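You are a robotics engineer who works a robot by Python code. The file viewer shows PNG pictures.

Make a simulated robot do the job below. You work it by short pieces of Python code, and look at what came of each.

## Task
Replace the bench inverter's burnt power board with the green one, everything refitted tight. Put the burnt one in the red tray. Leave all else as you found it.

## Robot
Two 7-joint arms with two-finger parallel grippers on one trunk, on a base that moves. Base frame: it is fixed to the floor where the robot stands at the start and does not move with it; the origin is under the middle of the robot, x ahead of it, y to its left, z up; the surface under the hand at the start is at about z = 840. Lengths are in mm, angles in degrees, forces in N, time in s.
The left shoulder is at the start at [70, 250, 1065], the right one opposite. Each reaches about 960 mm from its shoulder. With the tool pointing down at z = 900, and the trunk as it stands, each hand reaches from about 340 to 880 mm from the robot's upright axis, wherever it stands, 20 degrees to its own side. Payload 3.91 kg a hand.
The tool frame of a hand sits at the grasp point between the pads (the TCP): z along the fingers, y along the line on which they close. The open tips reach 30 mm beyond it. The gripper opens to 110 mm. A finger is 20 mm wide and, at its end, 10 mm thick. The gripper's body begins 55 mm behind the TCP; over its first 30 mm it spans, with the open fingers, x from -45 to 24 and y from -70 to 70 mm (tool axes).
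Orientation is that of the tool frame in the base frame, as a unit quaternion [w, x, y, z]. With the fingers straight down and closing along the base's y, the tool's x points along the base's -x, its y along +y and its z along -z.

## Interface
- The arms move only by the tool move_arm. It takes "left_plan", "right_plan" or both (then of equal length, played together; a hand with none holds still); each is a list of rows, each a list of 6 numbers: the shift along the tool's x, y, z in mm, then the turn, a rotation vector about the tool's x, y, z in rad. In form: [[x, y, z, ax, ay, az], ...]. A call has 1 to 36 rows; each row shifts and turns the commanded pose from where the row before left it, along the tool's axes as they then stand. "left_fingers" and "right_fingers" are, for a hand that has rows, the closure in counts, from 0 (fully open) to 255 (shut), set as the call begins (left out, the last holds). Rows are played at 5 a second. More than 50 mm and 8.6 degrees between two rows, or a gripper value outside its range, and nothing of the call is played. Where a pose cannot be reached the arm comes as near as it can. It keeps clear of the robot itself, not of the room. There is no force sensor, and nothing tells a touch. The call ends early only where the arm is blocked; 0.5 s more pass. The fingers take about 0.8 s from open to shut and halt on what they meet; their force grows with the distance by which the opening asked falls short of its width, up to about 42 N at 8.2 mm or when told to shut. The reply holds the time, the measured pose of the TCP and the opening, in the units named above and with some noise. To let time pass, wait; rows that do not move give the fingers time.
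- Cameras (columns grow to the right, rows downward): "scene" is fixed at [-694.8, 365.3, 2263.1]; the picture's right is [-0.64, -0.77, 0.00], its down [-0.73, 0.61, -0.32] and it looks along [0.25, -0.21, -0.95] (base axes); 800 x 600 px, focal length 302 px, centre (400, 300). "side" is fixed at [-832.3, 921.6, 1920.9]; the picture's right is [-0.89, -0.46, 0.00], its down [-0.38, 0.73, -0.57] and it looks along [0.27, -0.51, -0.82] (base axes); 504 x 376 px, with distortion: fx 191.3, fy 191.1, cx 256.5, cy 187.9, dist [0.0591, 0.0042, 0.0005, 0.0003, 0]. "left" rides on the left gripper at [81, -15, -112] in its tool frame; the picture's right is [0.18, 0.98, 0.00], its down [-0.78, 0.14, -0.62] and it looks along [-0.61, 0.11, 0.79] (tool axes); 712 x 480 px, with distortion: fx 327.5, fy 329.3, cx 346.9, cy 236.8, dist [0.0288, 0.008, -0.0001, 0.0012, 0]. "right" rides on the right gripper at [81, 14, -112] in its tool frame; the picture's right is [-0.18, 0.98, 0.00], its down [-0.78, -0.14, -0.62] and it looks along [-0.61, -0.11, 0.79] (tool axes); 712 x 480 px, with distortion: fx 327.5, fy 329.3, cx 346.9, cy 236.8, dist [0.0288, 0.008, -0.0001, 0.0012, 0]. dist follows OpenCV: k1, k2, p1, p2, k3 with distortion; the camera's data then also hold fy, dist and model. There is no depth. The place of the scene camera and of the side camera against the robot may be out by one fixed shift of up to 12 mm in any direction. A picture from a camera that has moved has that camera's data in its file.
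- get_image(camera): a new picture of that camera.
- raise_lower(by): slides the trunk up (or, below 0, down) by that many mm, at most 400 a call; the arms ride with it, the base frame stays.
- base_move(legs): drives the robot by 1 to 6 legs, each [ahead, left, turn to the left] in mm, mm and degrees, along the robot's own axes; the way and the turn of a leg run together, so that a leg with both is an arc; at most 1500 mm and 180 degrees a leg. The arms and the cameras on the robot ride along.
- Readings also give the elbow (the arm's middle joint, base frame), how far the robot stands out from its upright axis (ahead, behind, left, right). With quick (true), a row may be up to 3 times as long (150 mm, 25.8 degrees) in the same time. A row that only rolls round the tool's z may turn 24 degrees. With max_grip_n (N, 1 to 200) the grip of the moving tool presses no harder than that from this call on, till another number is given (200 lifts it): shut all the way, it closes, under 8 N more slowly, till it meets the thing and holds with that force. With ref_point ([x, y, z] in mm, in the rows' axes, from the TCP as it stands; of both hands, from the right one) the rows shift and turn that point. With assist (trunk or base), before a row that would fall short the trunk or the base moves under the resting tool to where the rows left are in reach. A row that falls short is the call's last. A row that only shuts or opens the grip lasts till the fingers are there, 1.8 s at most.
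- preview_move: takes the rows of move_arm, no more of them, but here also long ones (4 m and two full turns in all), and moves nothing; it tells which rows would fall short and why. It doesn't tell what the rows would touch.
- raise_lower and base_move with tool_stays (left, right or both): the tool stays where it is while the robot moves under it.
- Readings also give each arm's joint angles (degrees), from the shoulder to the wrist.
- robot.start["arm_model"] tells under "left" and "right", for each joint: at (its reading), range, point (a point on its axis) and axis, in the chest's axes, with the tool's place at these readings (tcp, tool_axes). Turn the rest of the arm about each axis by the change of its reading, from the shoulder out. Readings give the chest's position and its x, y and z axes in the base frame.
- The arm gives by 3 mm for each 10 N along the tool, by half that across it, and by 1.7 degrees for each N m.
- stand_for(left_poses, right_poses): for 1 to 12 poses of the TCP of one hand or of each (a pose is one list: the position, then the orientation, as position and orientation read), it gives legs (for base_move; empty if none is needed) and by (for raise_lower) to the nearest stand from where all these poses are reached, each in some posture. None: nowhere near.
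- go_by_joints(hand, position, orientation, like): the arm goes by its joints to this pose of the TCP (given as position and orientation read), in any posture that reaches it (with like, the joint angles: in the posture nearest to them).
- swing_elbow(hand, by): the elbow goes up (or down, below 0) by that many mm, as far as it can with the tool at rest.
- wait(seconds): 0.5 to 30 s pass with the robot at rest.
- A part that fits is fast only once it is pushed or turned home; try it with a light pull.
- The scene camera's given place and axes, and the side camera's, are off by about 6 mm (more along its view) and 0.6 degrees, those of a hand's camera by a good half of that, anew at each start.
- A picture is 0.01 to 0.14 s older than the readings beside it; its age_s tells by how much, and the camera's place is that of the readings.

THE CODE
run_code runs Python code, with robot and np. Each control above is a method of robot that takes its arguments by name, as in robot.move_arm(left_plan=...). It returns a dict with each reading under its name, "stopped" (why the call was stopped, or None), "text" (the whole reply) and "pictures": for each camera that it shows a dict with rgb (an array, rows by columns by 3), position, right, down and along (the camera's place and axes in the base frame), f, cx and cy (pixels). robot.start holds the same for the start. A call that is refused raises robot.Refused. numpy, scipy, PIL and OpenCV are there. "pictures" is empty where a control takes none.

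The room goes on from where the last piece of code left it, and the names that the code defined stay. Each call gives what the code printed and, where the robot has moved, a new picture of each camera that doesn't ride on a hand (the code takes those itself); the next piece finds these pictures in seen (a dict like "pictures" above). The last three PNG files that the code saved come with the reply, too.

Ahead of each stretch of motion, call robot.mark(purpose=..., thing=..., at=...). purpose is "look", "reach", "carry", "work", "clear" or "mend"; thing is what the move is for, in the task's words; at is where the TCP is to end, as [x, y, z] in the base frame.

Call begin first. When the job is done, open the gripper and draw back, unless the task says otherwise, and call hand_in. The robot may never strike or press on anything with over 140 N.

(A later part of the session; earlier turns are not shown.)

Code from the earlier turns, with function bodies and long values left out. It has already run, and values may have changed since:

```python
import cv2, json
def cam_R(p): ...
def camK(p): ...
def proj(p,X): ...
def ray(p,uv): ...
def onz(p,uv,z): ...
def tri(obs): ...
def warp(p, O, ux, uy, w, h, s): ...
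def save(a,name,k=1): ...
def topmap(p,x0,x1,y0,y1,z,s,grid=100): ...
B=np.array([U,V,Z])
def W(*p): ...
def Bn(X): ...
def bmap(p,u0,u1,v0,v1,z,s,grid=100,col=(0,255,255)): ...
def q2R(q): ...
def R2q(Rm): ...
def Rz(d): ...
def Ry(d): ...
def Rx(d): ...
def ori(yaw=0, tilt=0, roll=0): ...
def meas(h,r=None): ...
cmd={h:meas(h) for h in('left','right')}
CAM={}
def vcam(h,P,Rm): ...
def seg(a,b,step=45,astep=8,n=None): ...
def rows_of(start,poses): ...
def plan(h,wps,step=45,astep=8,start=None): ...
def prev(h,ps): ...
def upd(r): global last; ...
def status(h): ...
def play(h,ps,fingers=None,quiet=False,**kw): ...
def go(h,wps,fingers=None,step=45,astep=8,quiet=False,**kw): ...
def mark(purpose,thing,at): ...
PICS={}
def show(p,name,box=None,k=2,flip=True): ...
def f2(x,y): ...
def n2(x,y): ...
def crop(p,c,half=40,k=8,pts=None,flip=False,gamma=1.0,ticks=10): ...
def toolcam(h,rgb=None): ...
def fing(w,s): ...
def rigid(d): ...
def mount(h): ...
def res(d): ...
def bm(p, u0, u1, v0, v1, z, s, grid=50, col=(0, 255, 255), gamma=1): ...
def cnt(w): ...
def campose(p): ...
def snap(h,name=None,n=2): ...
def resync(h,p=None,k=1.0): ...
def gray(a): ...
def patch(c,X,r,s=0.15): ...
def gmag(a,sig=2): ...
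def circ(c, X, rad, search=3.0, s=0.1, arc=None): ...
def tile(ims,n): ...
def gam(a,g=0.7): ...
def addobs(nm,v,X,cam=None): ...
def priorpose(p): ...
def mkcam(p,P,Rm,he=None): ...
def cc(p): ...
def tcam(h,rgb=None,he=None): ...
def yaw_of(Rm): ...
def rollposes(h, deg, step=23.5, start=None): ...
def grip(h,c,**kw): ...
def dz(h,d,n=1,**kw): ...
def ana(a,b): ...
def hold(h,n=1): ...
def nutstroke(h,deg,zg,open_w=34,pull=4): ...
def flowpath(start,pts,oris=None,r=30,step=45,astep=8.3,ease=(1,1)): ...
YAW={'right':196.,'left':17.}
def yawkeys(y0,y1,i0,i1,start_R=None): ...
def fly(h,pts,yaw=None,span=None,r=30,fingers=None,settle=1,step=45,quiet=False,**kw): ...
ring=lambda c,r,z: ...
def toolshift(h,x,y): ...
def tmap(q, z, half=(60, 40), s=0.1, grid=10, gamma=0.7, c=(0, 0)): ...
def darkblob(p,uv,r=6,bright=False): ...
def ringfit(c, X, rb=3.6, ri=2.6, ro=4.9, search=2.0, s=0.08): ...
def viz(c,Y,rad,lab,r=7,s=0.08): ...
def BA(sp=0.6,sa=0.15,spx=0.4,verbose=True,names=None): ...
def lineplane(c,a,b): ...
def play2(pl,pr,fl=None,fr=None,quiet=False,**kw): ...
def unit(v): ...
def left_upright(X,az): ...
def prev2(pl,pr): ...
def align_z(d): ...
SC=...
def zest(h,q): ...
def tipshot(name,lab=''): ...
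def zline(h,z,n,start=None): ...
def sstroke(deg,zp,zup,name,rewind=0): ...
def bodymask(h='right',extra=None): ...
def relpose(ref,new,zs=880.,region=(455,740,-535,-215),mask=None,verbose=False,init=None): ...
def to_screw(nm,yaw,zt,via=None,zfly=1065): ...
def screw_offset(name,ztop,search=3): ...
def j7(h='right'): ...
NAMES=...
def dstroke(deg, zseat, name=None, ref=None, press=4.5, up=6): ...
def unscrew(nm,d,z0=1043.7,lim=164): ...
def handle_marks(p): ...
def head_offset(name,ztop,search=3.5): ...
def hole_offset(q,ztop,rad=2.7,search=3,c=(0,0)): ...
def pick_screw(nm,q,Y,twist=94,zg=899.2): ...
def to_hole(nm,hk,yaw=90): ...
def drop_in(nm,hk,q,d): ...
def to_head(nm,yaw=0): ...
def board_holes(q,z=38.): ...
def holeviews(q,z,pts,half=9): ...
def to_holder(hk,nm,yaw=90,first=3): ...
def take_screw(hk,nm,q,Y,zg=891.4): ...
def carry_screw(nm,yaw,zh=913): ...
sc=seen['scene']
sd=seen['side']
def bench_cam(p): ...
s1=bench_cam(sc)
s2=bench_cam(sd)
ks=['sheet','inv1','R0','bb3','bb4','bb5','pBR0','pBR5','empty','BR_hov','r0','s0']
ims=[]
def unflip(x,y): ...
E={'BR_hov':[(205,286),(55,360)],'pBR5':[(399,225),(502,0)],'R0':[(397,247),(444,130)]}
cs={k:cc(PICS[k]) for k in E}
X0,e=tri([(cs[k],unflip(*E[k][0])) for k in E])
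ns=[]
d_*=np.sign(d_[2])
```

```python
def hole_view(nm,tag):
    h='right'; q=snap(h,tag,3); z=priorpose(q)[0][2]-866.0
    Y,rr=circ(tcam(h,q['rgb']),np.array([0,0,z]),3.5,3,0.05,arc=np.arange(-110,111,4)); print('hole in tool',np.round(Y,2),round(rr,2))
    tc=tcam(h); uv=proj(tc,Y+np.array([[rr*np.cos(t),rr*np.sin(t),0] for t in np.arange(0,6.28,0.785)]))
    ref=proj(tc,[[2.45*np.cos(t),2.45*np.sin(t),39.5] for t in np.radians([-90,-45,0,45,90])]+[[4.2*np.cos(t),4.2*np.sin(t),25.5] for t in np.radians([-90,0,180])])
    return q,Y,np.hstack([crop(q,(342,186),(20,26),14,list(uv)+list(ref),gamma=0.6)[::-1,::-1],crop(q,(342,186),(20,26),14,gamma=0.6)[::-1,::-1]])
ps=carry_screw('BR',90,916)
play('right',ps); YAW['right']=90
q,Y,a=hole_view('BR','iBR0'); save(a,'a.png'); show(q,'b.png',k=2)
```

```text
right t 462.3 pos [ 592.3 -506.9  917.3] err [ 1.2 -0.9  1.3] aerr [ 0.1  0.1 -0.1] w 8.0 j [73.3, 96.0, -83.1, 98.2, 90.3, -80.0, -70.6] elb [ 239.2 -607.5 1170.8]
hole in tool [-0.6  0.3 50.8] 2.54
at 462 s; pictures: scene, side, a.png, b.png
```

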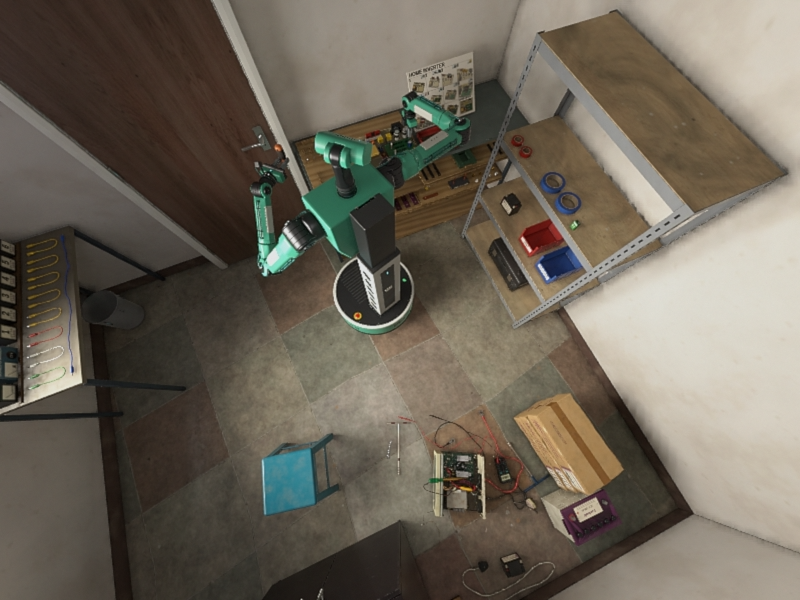

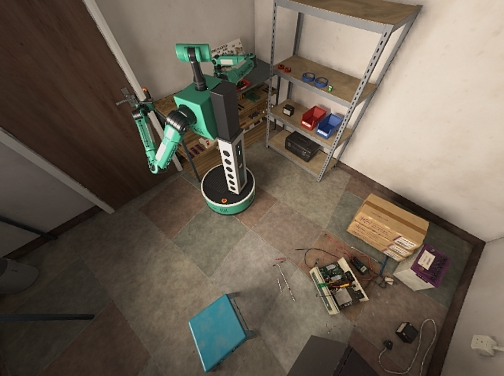

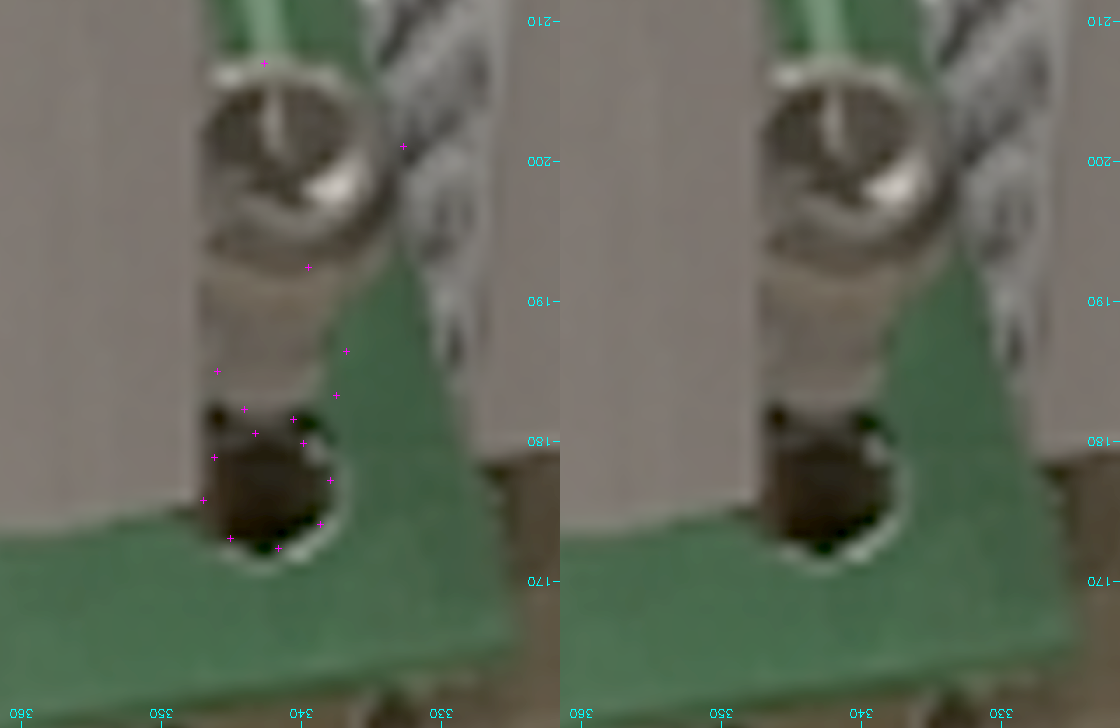

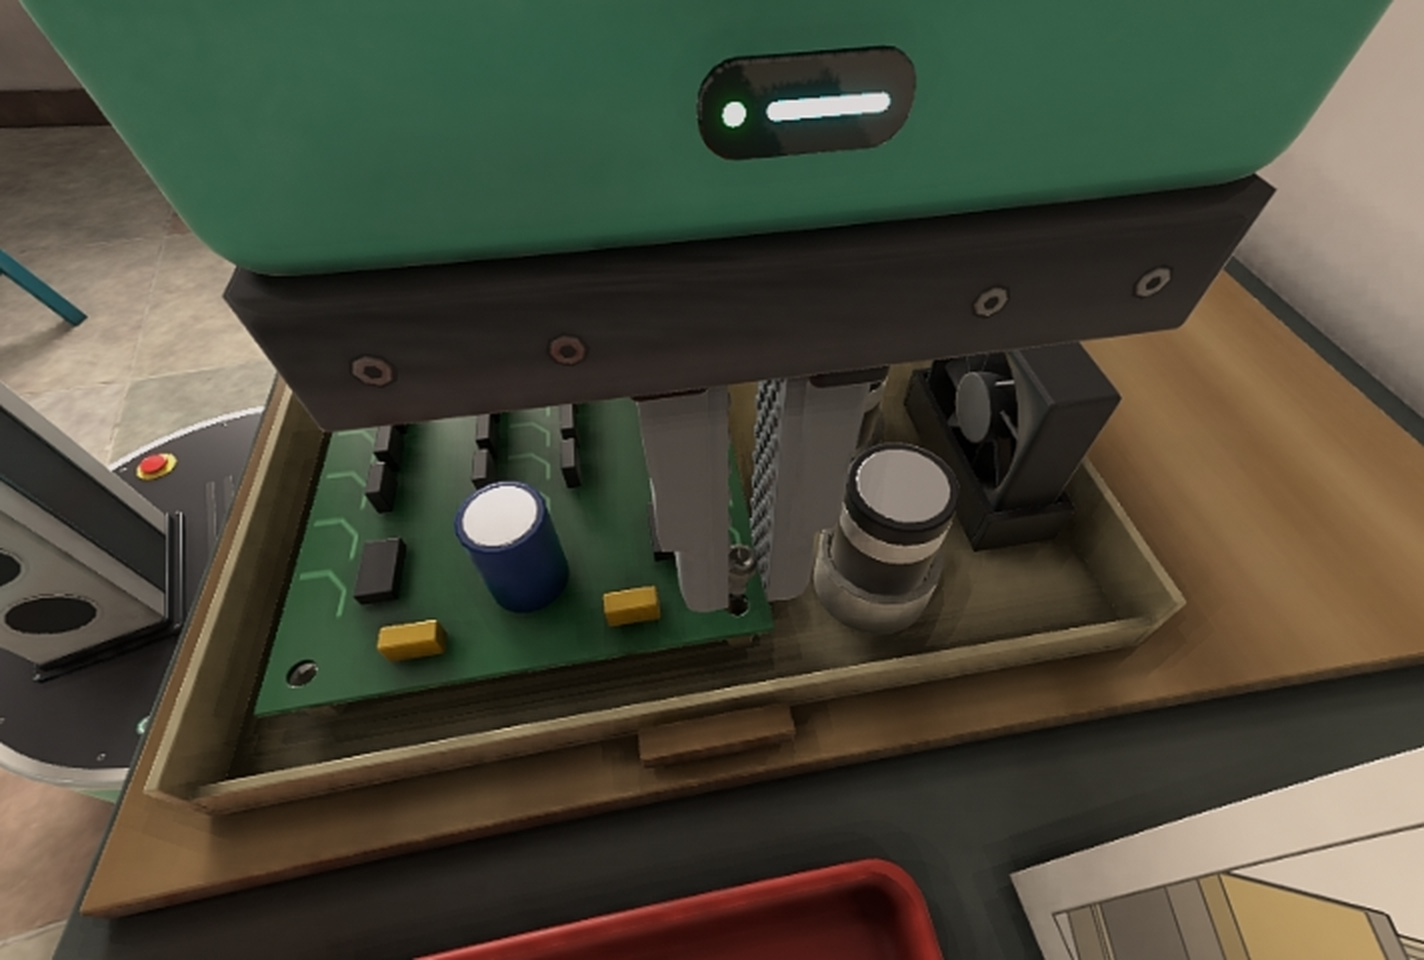

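```python
z=priorpose(q)[0][2]-866.0
c_=cc(q)
ims=[tmap(q,z,(8,8),0.03,grid=2,gamma=0.55)]
P_,R_=priorpose(q); Xf=R_.T@(np.array([*SC['FR'],866.])-P_); print(Xf)
ims.append(tmap(q,Xf[2],(8,8),0.03,grid=2,gamma=0.55,c=(round(Xf[0]),round(Xf[1]))))
save(np.hstack(ims),'a.png')
print(priorpose(q)[0], R_.T@(np.array([*SC['BR'],866.])-P_))
e=PICS['empty']; ce=cc(e)
g6=PICS['gb6']; c6=cc(g6)
save(tile([bm(c,SC[n][0]-8,SC[n][0]+8,SC[n][1]-8,SC[n][1]+8,zz,0.05,grid=0,gamma=0.6) for c,zz in((ce,864.4),(c6,866)) for n in('BL','BR','FR','FL')],4),'b.png')
```

```text
[  0.  112.6  50.9]
[ 591.8 -506.3  916.8] [-0.2  0.6 50.8]
at 462 s; pictures: a.png, b.png
```

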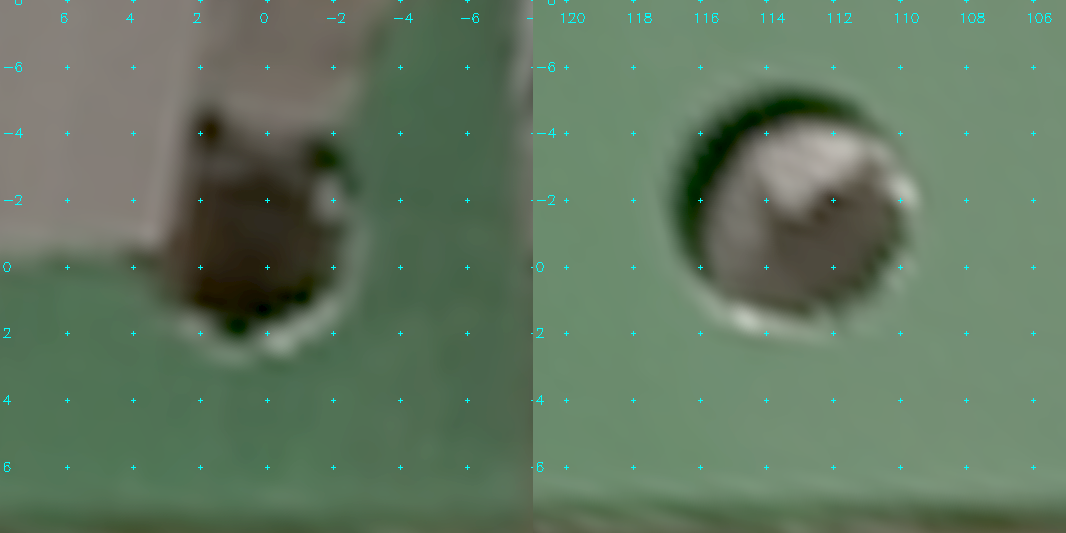

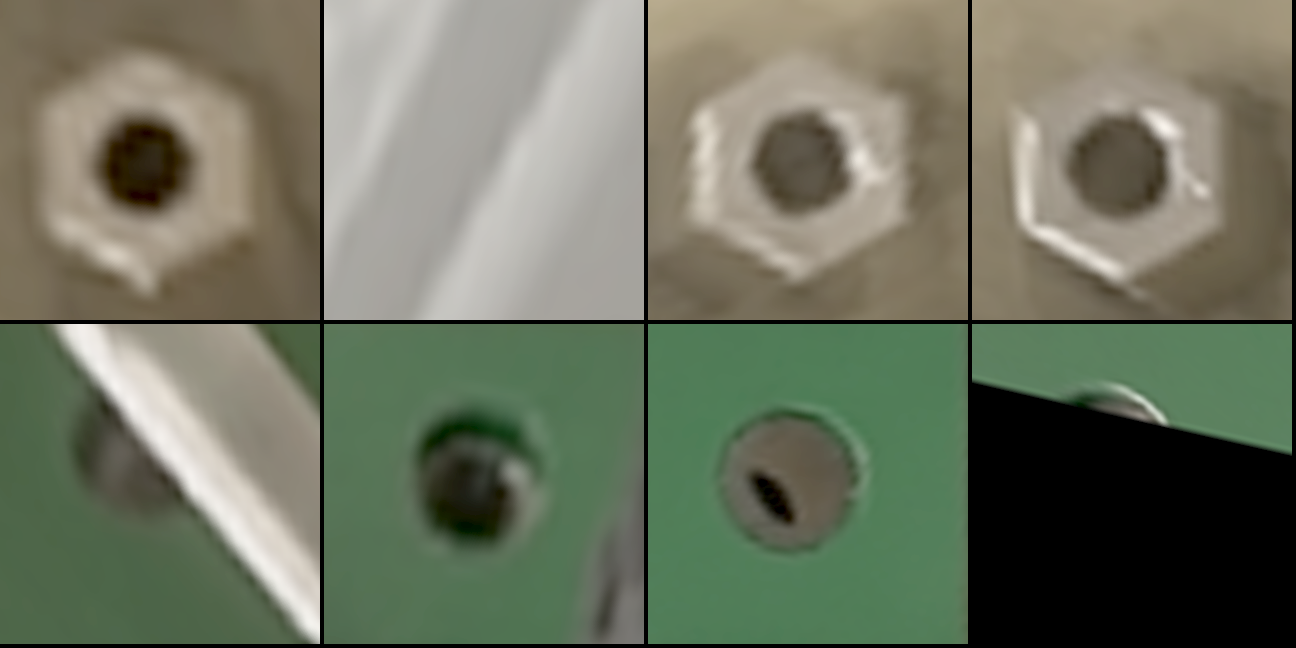

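```python
def lower_screw(nm,q,d,zend=899.0):
    h='right'; resync(h,q,0.8); z0=cmd[h][0][2]; P=toolshift(h,d[0],d[1]); Rm=cmd[h][1]
    play(h,[(np.array([P[0],P[1],z]),Rm) for z in(911,907,904.5,902.5,900.7,zend,zend)])
    q1=snap(h,'i'+nm+'1',3); P1,R1=relpose(q,q1,zs=866,verbose=True); P0,R0_=priorpose(q)
    print('moved in tool',np.round(R0_.T@(P1-P0),2),'asked',np.round([d[0],d[1],z0-zend],2))
    return q1,np.hstack([crop(x,(342,190),(24,28),10,gamma=0.6)[::-1,::-1] for x in(q,q1)])
q1,a=lower_screw('BR',q,(-0.9,0.1)); save(a,'a.png')
```

```text
right t 464.0 pos [ 591.6 -507.1  907.5] err [ 0.1 -1.8  8.5] aerr [-0.2 -0.4 -0.3] w 8.1 j [72.3, 95.6, -83.7, 97.6, 90.0, -78.2, -70.6] elb [ 241.4 -608.1 1173.7]
95 pts, median res 0.33
moved in tool [-0.5 -0.5  9.7] asked [-0.9  0.1 17.6]
at 465 s; pictures: scene, side, a.png
```

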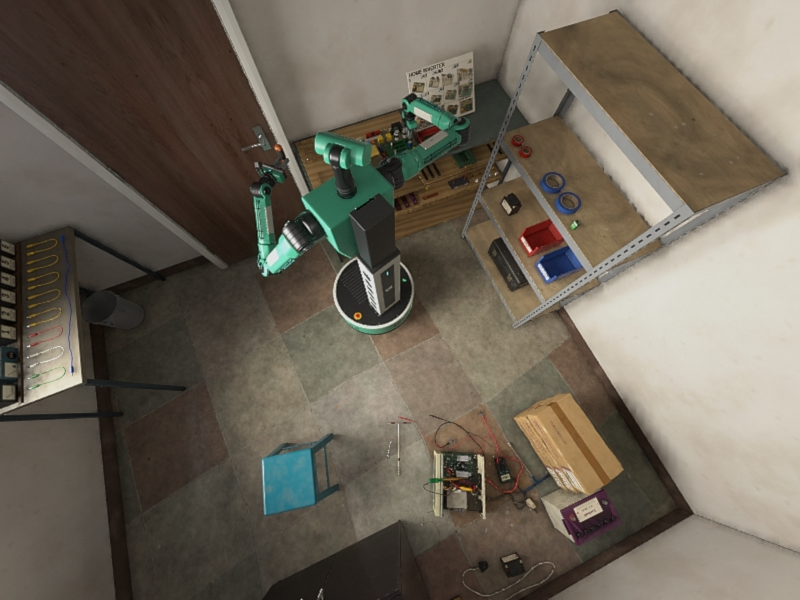

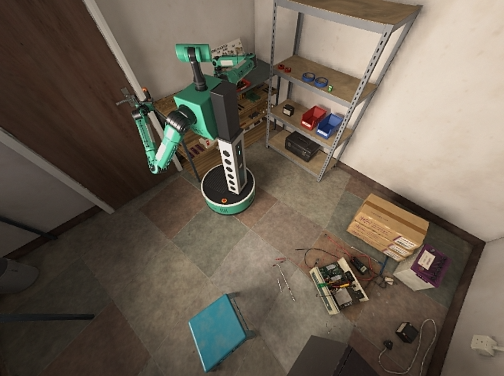

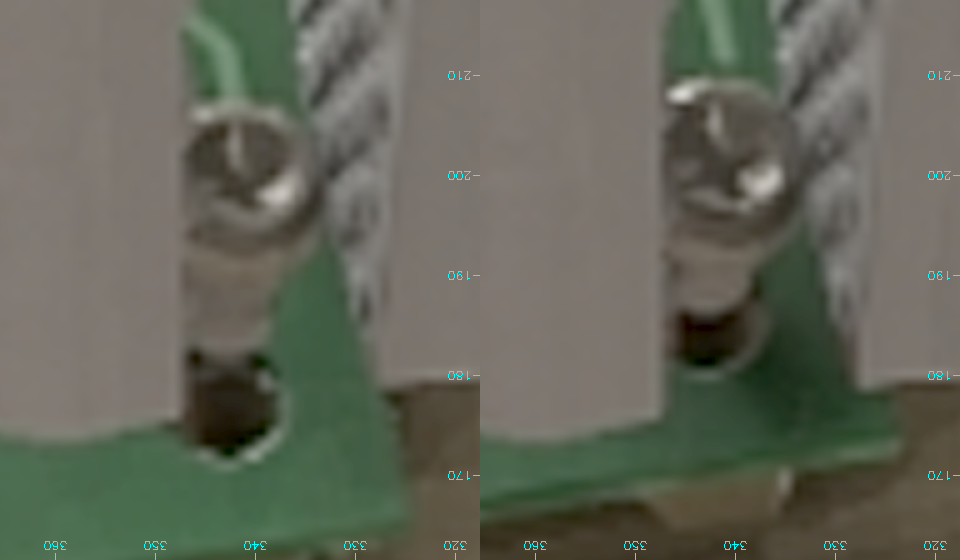

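```python
show(q1,'b.png',box=(230,110,460,290),k=6)
tc=tcam('right')
P1,R1=relpose(q,q1,zs=866)
print(P1)
def ring(c,r,angs=range(0,360,30)): return [[c[0]+r*np.cos(t),c[1]+r*np.sin(t),c[2]] for t in np.radians(list(angs))]
zb=P1[2]-866
ims=[]
for x,hc in((PICS['H4p1'],None),(q,(-1.2,0.6,50.8)),(q1,(-0.7,1.1,zb)),(PICS['h4a'],None),(PICS['h4b'],None)):
    pts=list(proj(tc,ring((0,0,25.5),4.2)))+list(proj(tc,ring((0,0,39.5),2.45,range(-90,91,45))))
    if hc: pts+=list(proj(tc,ring(hc,3.5)))
    ims.append(crop(x,(341,190),(13,22),14,pts,gamma=0.6,ticks=5)[::-1,::-1])
save(np.hstack(ims),'a.png')
```

```text
[ 592.3 -505.8  907. ]
at 465 s; pictures: b.png, a.png
```

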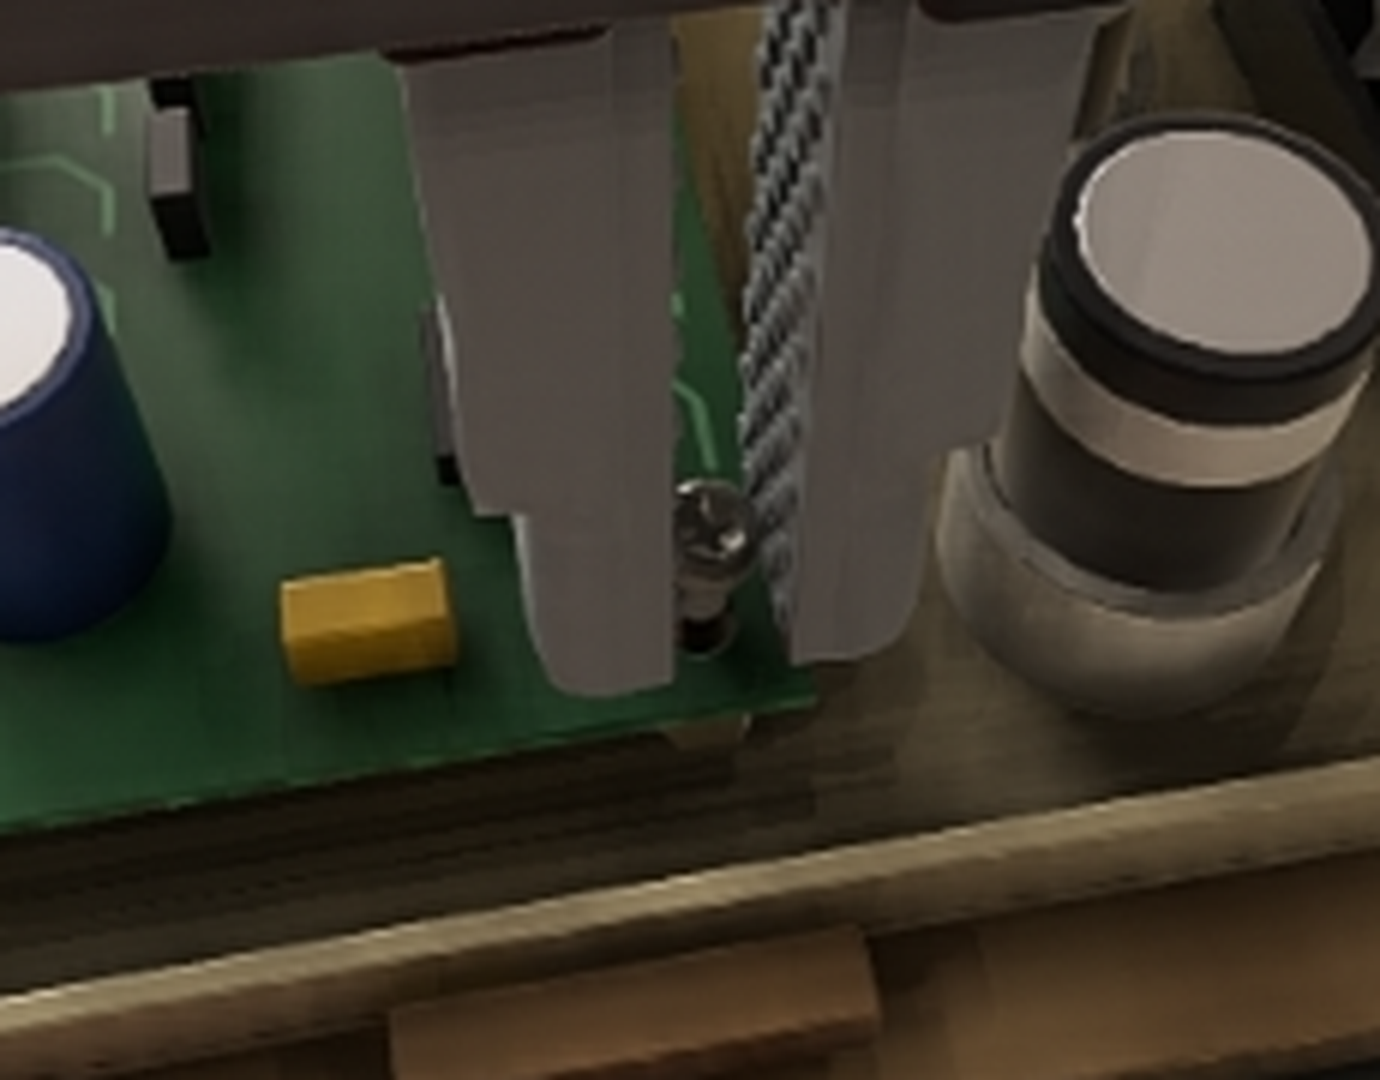

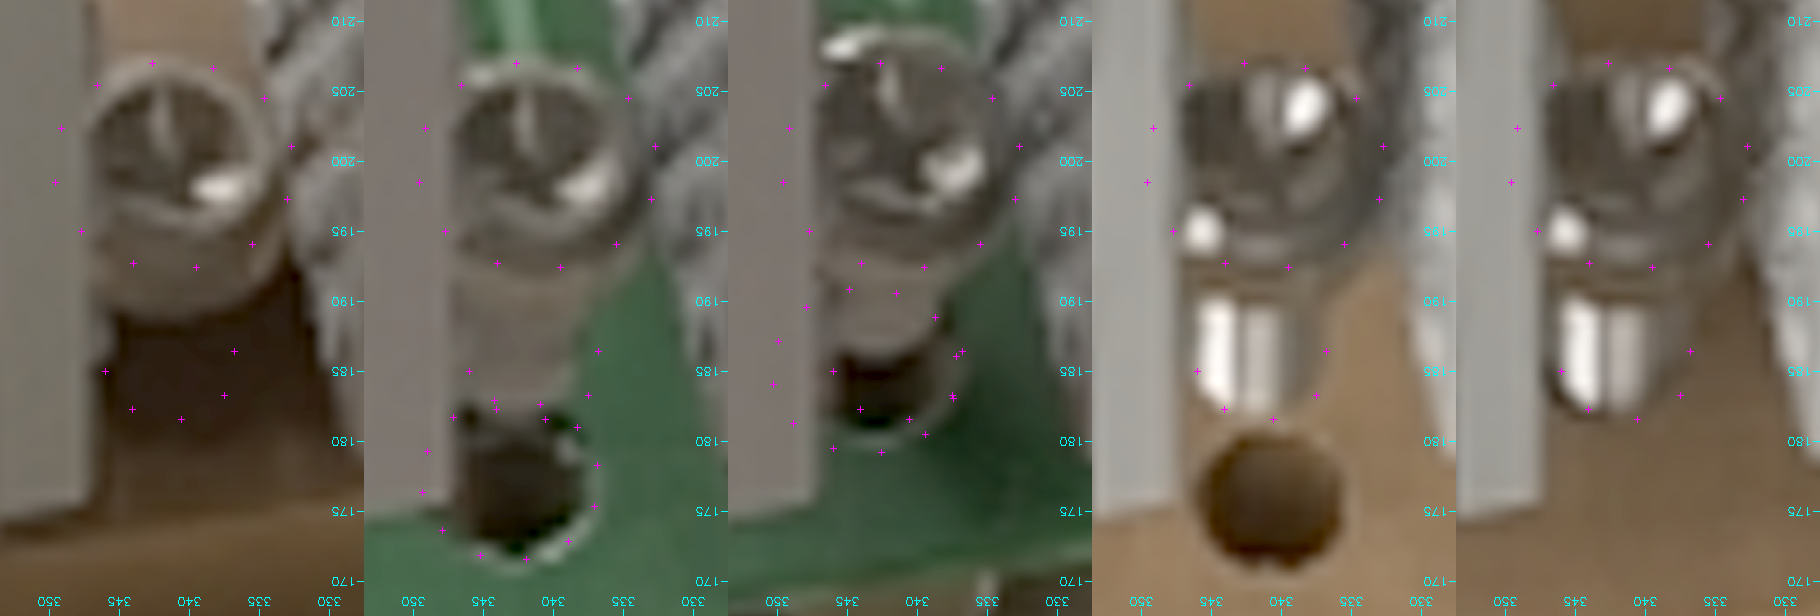

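```python
for k in ['pBR0','pBR1','pBR2','pBR3','pBR4','pBR5','iBR0','iBR1','H4p0','H4p1','h4a','h4b','h4c','H3b','H3c']:
    p=PICS[k]; P_,R_=priorpose(p); print(k,np.round(P_,1),round(yaw_of(R_),1),'cmd',p['cmd'][0],p['w'])
ims=[]
for k in ['pBR1','iBR0','iBR1']:
    ims.append(bm(cc(PICS[k]),460,660,-540,-470,866,0.125,grid=10,gamma=0.6))
save(np.hstack(ims),'a.png')
save(tile([crop(PICS[k],(341,188),(22,28),10,gamma=0.6,ticks=5)[::-1,::-1].copy() for k in ['pBR1','pBR2','pBR5','H1a','H1b','H1c','iBR0','iBR1']],4),'b.png')
```

```text
pBR0 [ 591.5 -506.6  914.5] 0.1 cmd [ 591.1 -506.   914. ] 16.0
pBR1 [ 591.2 -505.9  898.4] 94.1 cmd [ 591.4 -505.9  899.2] 7.9
pBR2 [ 591.1 -505.8  898.8] 93.9 cmd [ 591.4 -505.9  903.2] 7.9
pBR3 [ 591.6 -506.3  899. ] -177.8 cmd [ 591.4 -505.9  903.2] 7.9
pBR4 [ 592.3 -506.4  898.4] -90.1 cmd [ 591.4 -505.9  899.4] 8.1
pBR5 [ 591.1 -505.1  901.2] 45.2 cmd [ 591.4 -505.9  902.6] 8.1
iBR0 [ 591.8 -506.3  916.8] 89.9 cmd [ 591.1 -506.   916. ] 8.0
iBR1 [ 591.1 -507.3  907.2] 89.7 cmd [ 591.5 -505.3  899. ] 8.1
H4p0 [676.7 -14.2 905.5] 89.9 cmd [676.3 -15.2 906. ] 15.7
H4p1 [676.6 -15.9 892.6] 89.9 cmd [676.9 -15.9 891.4] 8.0
h4a [676.6 -15.2 912.3] -0.0 cmd [676.3 -15.2 912. ] 7.8
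h4b [676.6 -15.1 898.4] -0.0 cmd [676.5 -15.8 898. ] 7.8
h4c [675.7 -15.3 893.5] -0.0 cmd [676.5 -15.8 892.6] 15.5
H3b [676.9  25.1 898.2] 89.7 cmd [676.2  24.4 897.5] 8.3
H3c [676.2  24.1 892.6] 89.7 cmd [676.2  24.4 892.6] 16.1
at 465 s; pictures: a.png, b.png
```

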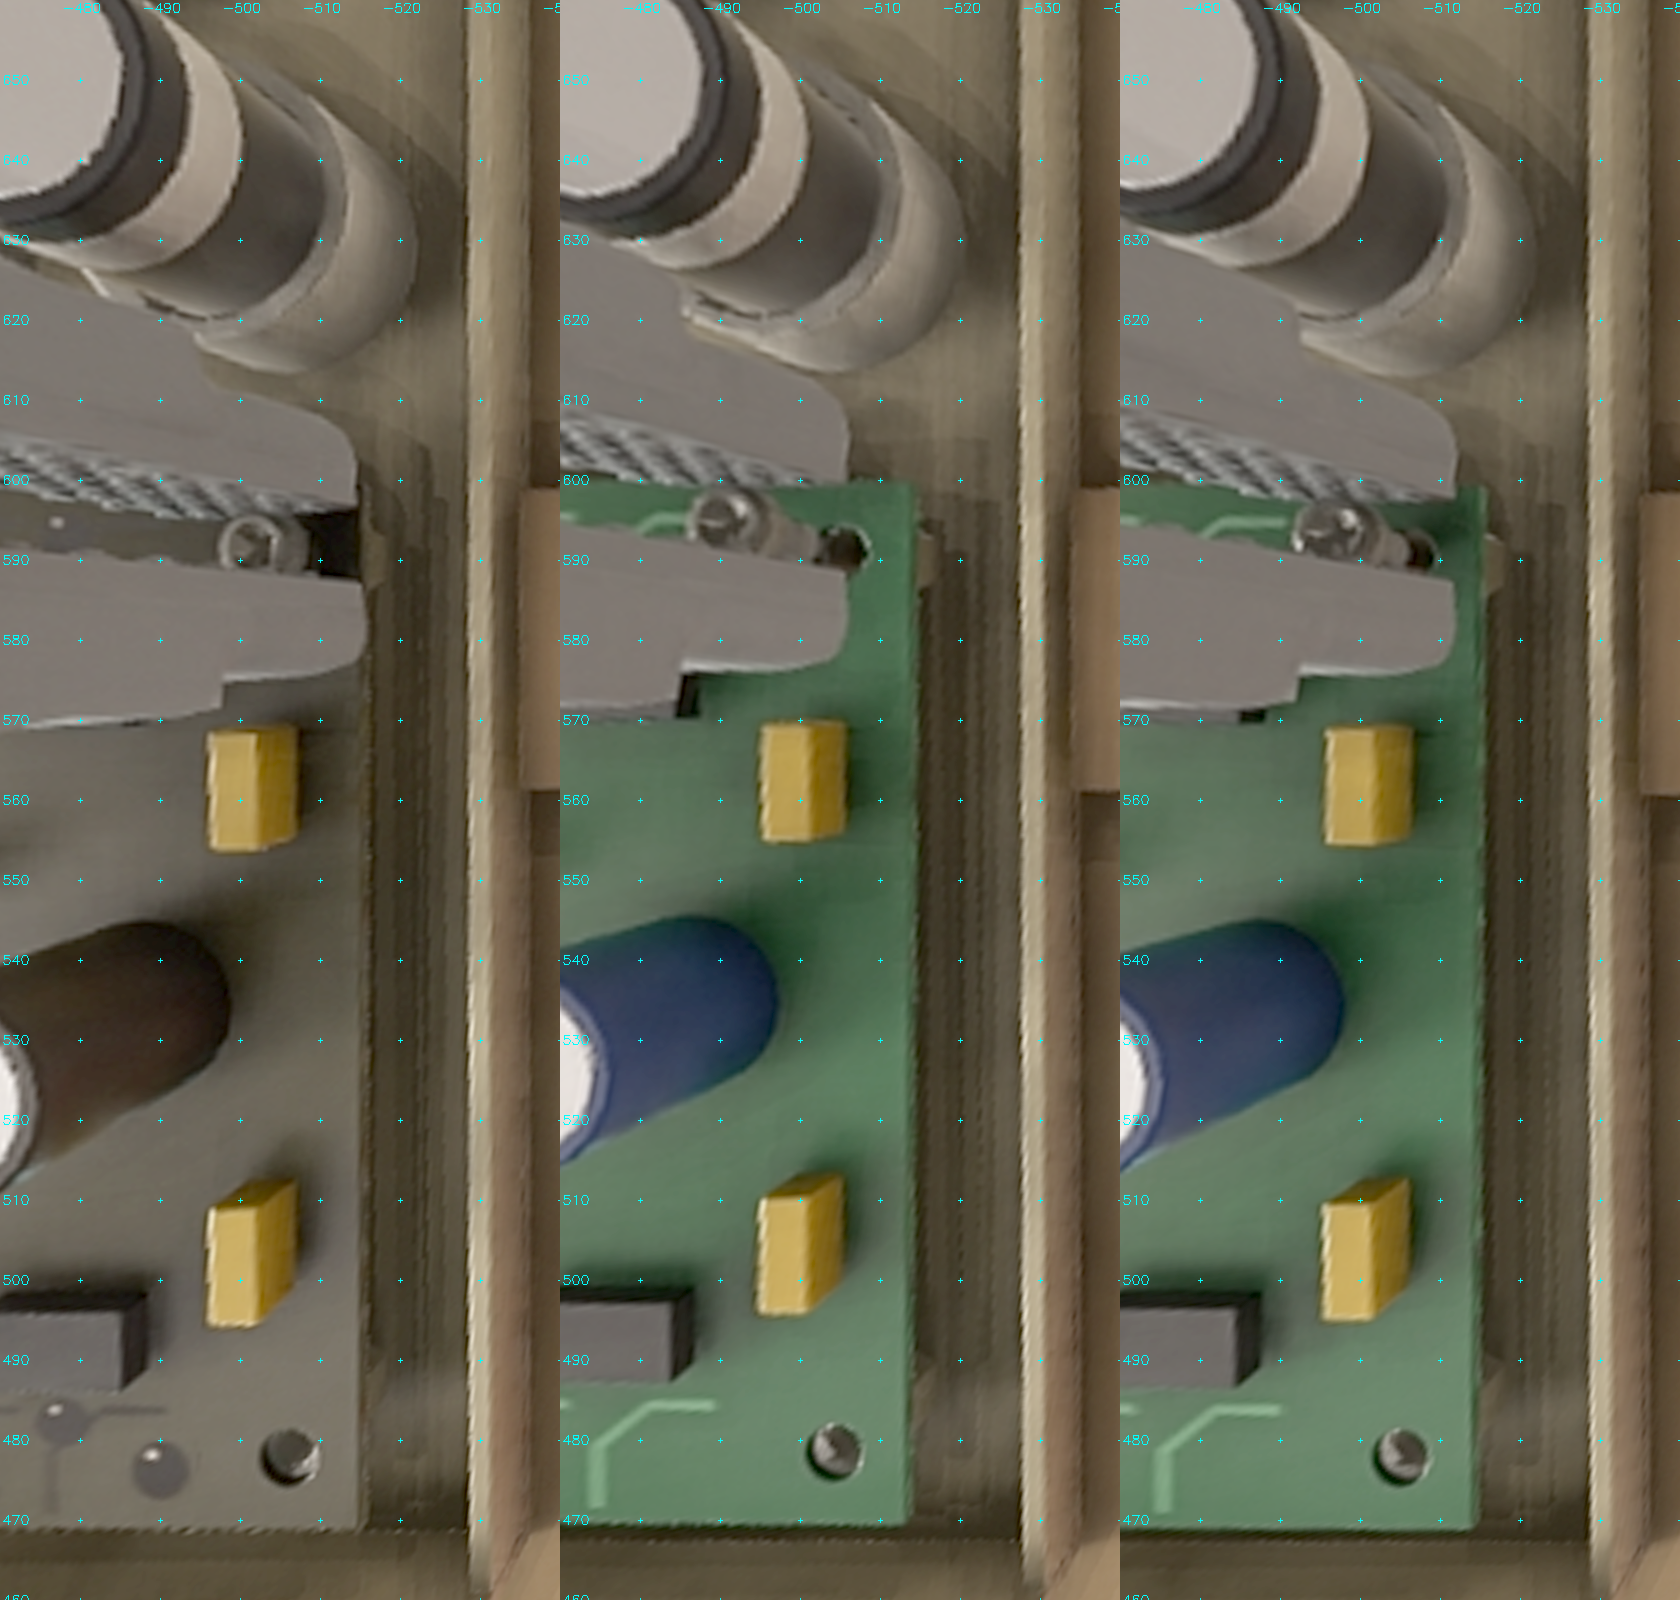

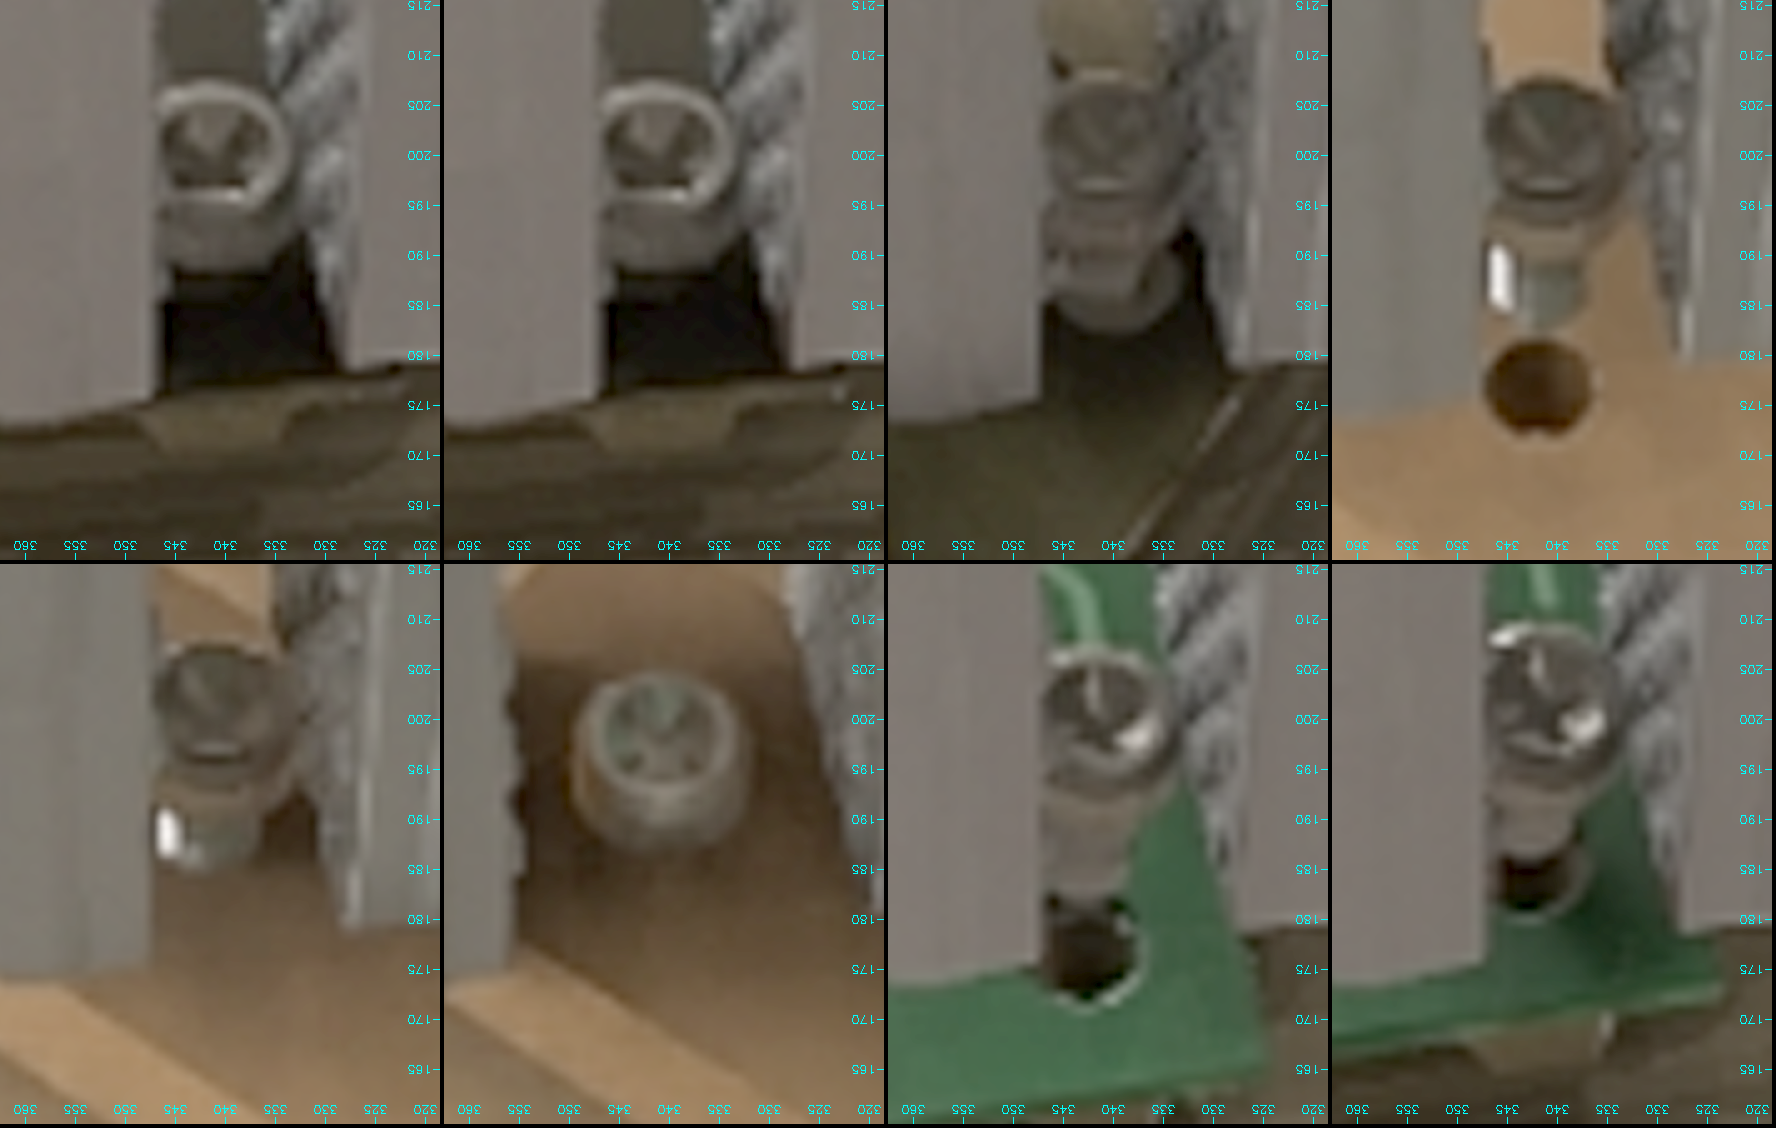

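```python
h='right'; mark('mend',NAMES['BR'],[*SC['BR'],900])
ps=zline(h,909,3); ps+=[ps[-1]]
P,Rm=ps[-1]; ps+=[(P+Rm@np.array([2.8,0,0]),Rm)]*2
play(h,ps)
q2=snap(h,'iBR2',4)
P0,R0_=priorpose(q); P2,R2=relpose(q,q2,zs=866,verbose=True); print(np.round(R0_.T@(P2-P0),2))
hc=R2.T@(P0+R0_@np.array([-0.95,0.6,49.9])-P2); print('hole in tool',hc)
pts=list(proj(tc,ring(hc,3.5)))
save(np.hstack([crop(q1,(341,190),(13,22),18,gamma=0.6,ticks=5)[::-1,::-1],crop(q2,(341,190),(13,22),18,gamma=0.6,ticks=5)[::-1,::-1],crop(q2,(341,190),(13,22),18,pts,gamma=0.6,ticks=5)[::-1,::-1]]),'a.png')
```

```text
right t 467.1 pos [ 591.6 -509.   909.2] err [ 0.  -0.9  0.2] aerr [-0.  -0.1 -0. ] w 8.0 j [72.3, 95.9, -83.2, 97.6, 90.3, -78.8, -71.0] elb [ 238.  -606.  1173.4]
95 pts, median res 0.32
[ 0.5 -0.6  7.9]
hole in tool [-2.1  0.9 42. ]
at 467 s; pictures: scene, side, a.png
```

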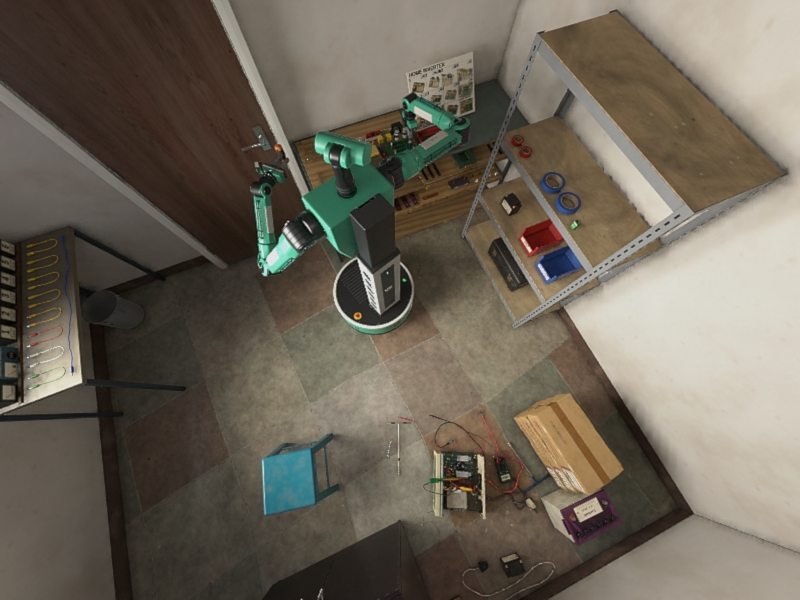

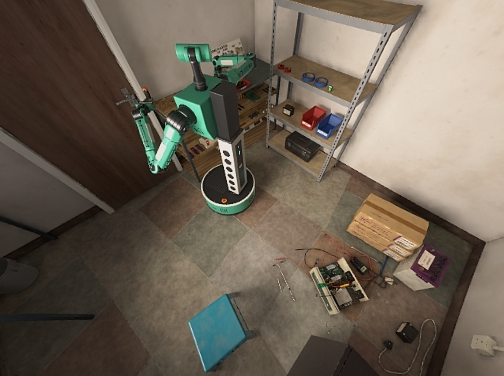

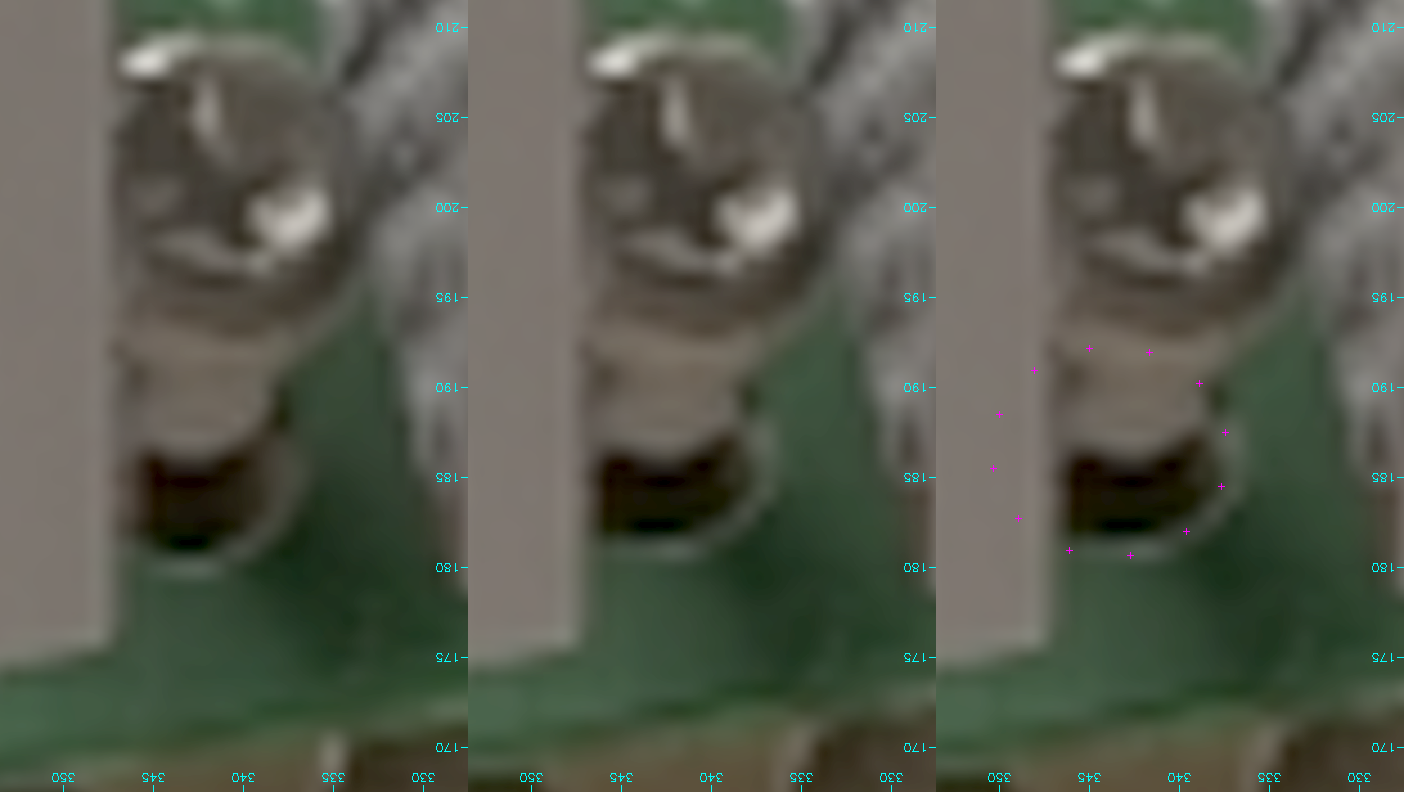

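```python
P,Rm=cmd[h]; P=P+Rm@np.array([0.7,0,0])
ps=[(P,Rm)]*2+[(P-[0,0,d],Rm) for d in(1.5,3,4.5,6,6)]
play(h,ps)
q3=snap(h,'iBR3',4)
P2,R2=priorpose(q2); P3,R3=relpose(q2,q3,zs=866,verbose=True); 
hc3=R3.T@(P2+R2@hc-P3); print('moved',np.round(R2.T@(P3-P2),2),'hole in tool',hc3)
pts=list(proj(tc,ring(hc3,3.5)))
save(np.hstack([crop(q2,(341,190),(13,22),18,gamma=0.6,ticks=5)[::-1,::-1],crop(q3,(341,190),(13,22),18,gamma=0.6,ticks=5)[::-1,::-1],crop(q3,(341,190),(13,22),18,pts,gamma=0.6,ticks=5)[::-1,::-1]]),'a.png')
```

```text
right t 468.6 pos [ 591.6 -509.4  903.3] err [ 0.1 -0.6  0.3] aerr [ 0.1 -0.1  0. ] w 8.0 j [71.8, 95.7, -83.6, 97.4, 90.3, -78.0, -71.1] elb [ 239.8 -607.  1172.1]
88 pts, median res 0.24
moved [1.3 0.2 5.9] hole in tool [-3.5  0.6 36.1]
at 470 s; pictures: scene, side, a.png
```

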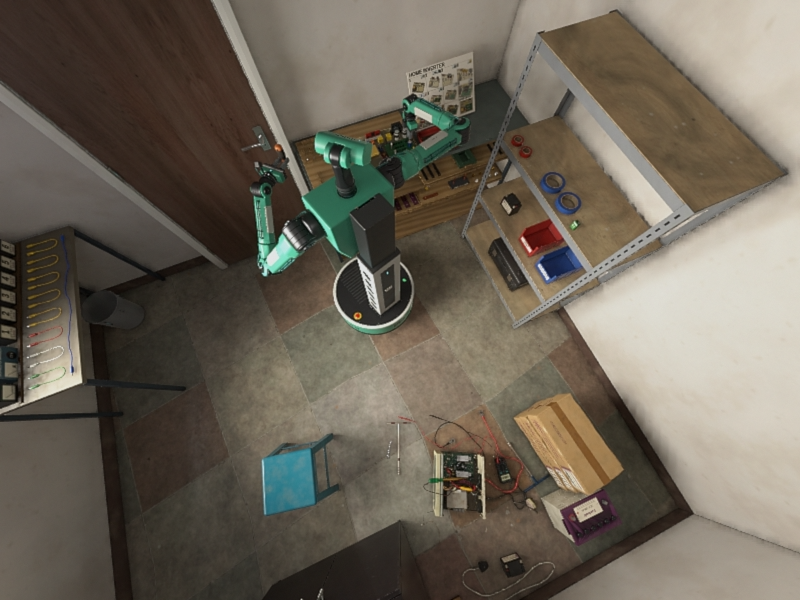

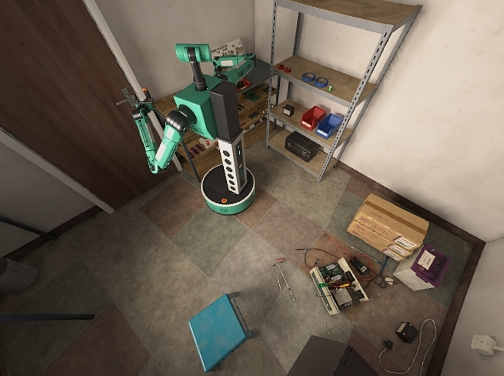

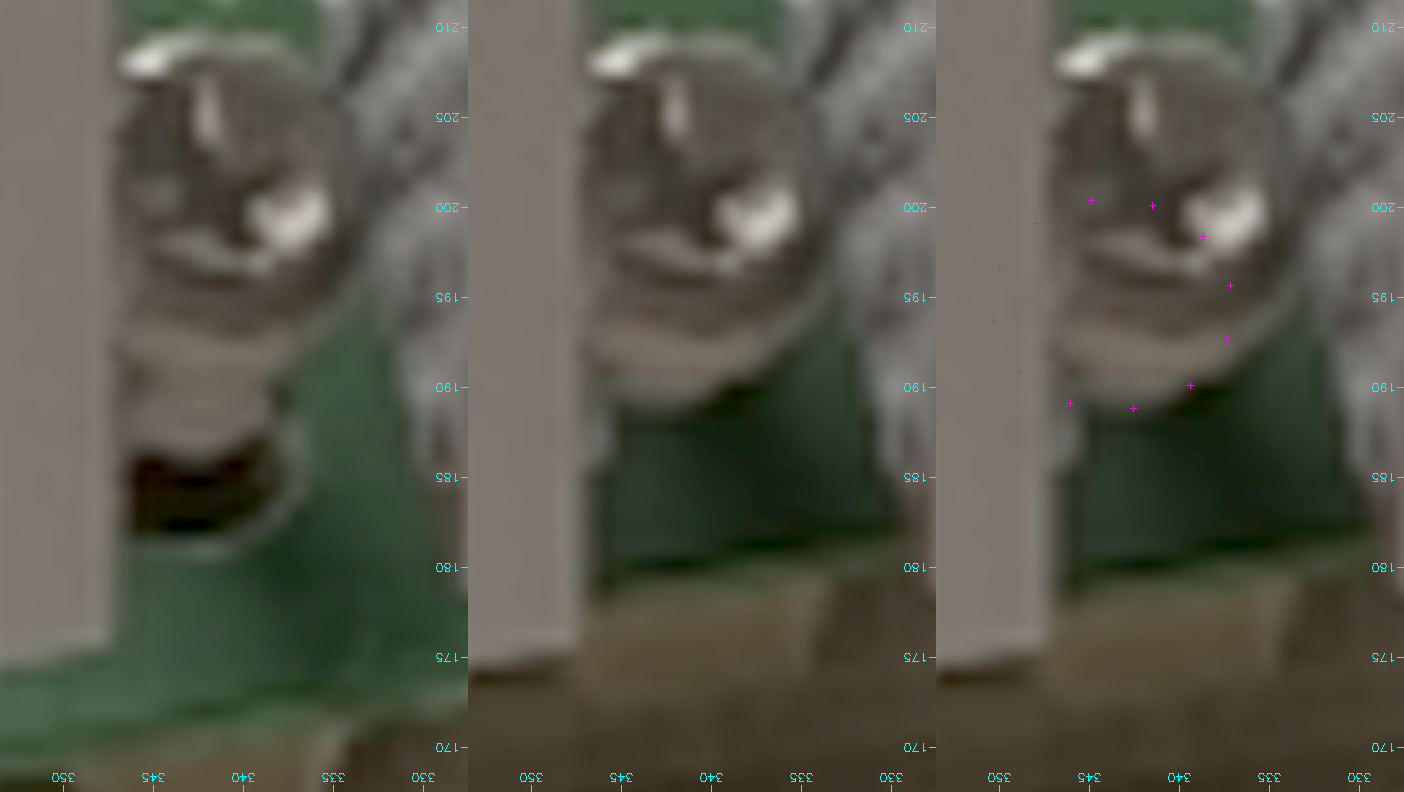

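```python
P,Rm=cmd[h]
ps=[(P+Rm@np.array([-1.6*k/3,0,4.2*k/3]),Rm) for k in(1,2,3,3)]
play(h,ps)
def rep(qa,qb,hca,name=None):
    Pa,Ra=priorpose(qa); Pb,Rb=relpose(qa,qb,zs=866); hcb=Rb.T@(Pa+Ra@hca-Pb); print('moved',np.round(Ra.T@(Pb-Pa),2),'hole in tool',np.round(hcb,2))
    pts=list(proj(tc,ring(hcb,3.5)))
    save(np.hstack([crop(qa,(341,190),(13,22),18,gamma=0.6,ticks=5)[::-1,::-1],crop(qb,(341,190),(13,22),18,gamma=0.6,ticks=5)[::-1,::-1],crop(qb,(341,190),(13,22),18,pts,gamma=0.6,ticks=5)[::-1,::-1]]),'a.png')
    return hcb
q4=snap(h,'iBR4',4); hc4=rep(q3,q4,hc3)
```

```text
right t 470.6 pos [ 592.3 -508.4  899.3] err [ 0.8 -1.2  0.5] aerr [ 0.1 -0.1 -0.1] w 7.9 j [71.4, 95.6, -83.9, 97.4, 90.2, -77.3, -71.0] elb [ 241.1 -605.5 1169.7]
moved [-1.1 -0.4  4. ] hole in tool [-2.6  1.  32.1]
at 471 s; pictures: scene, side, a.png
```

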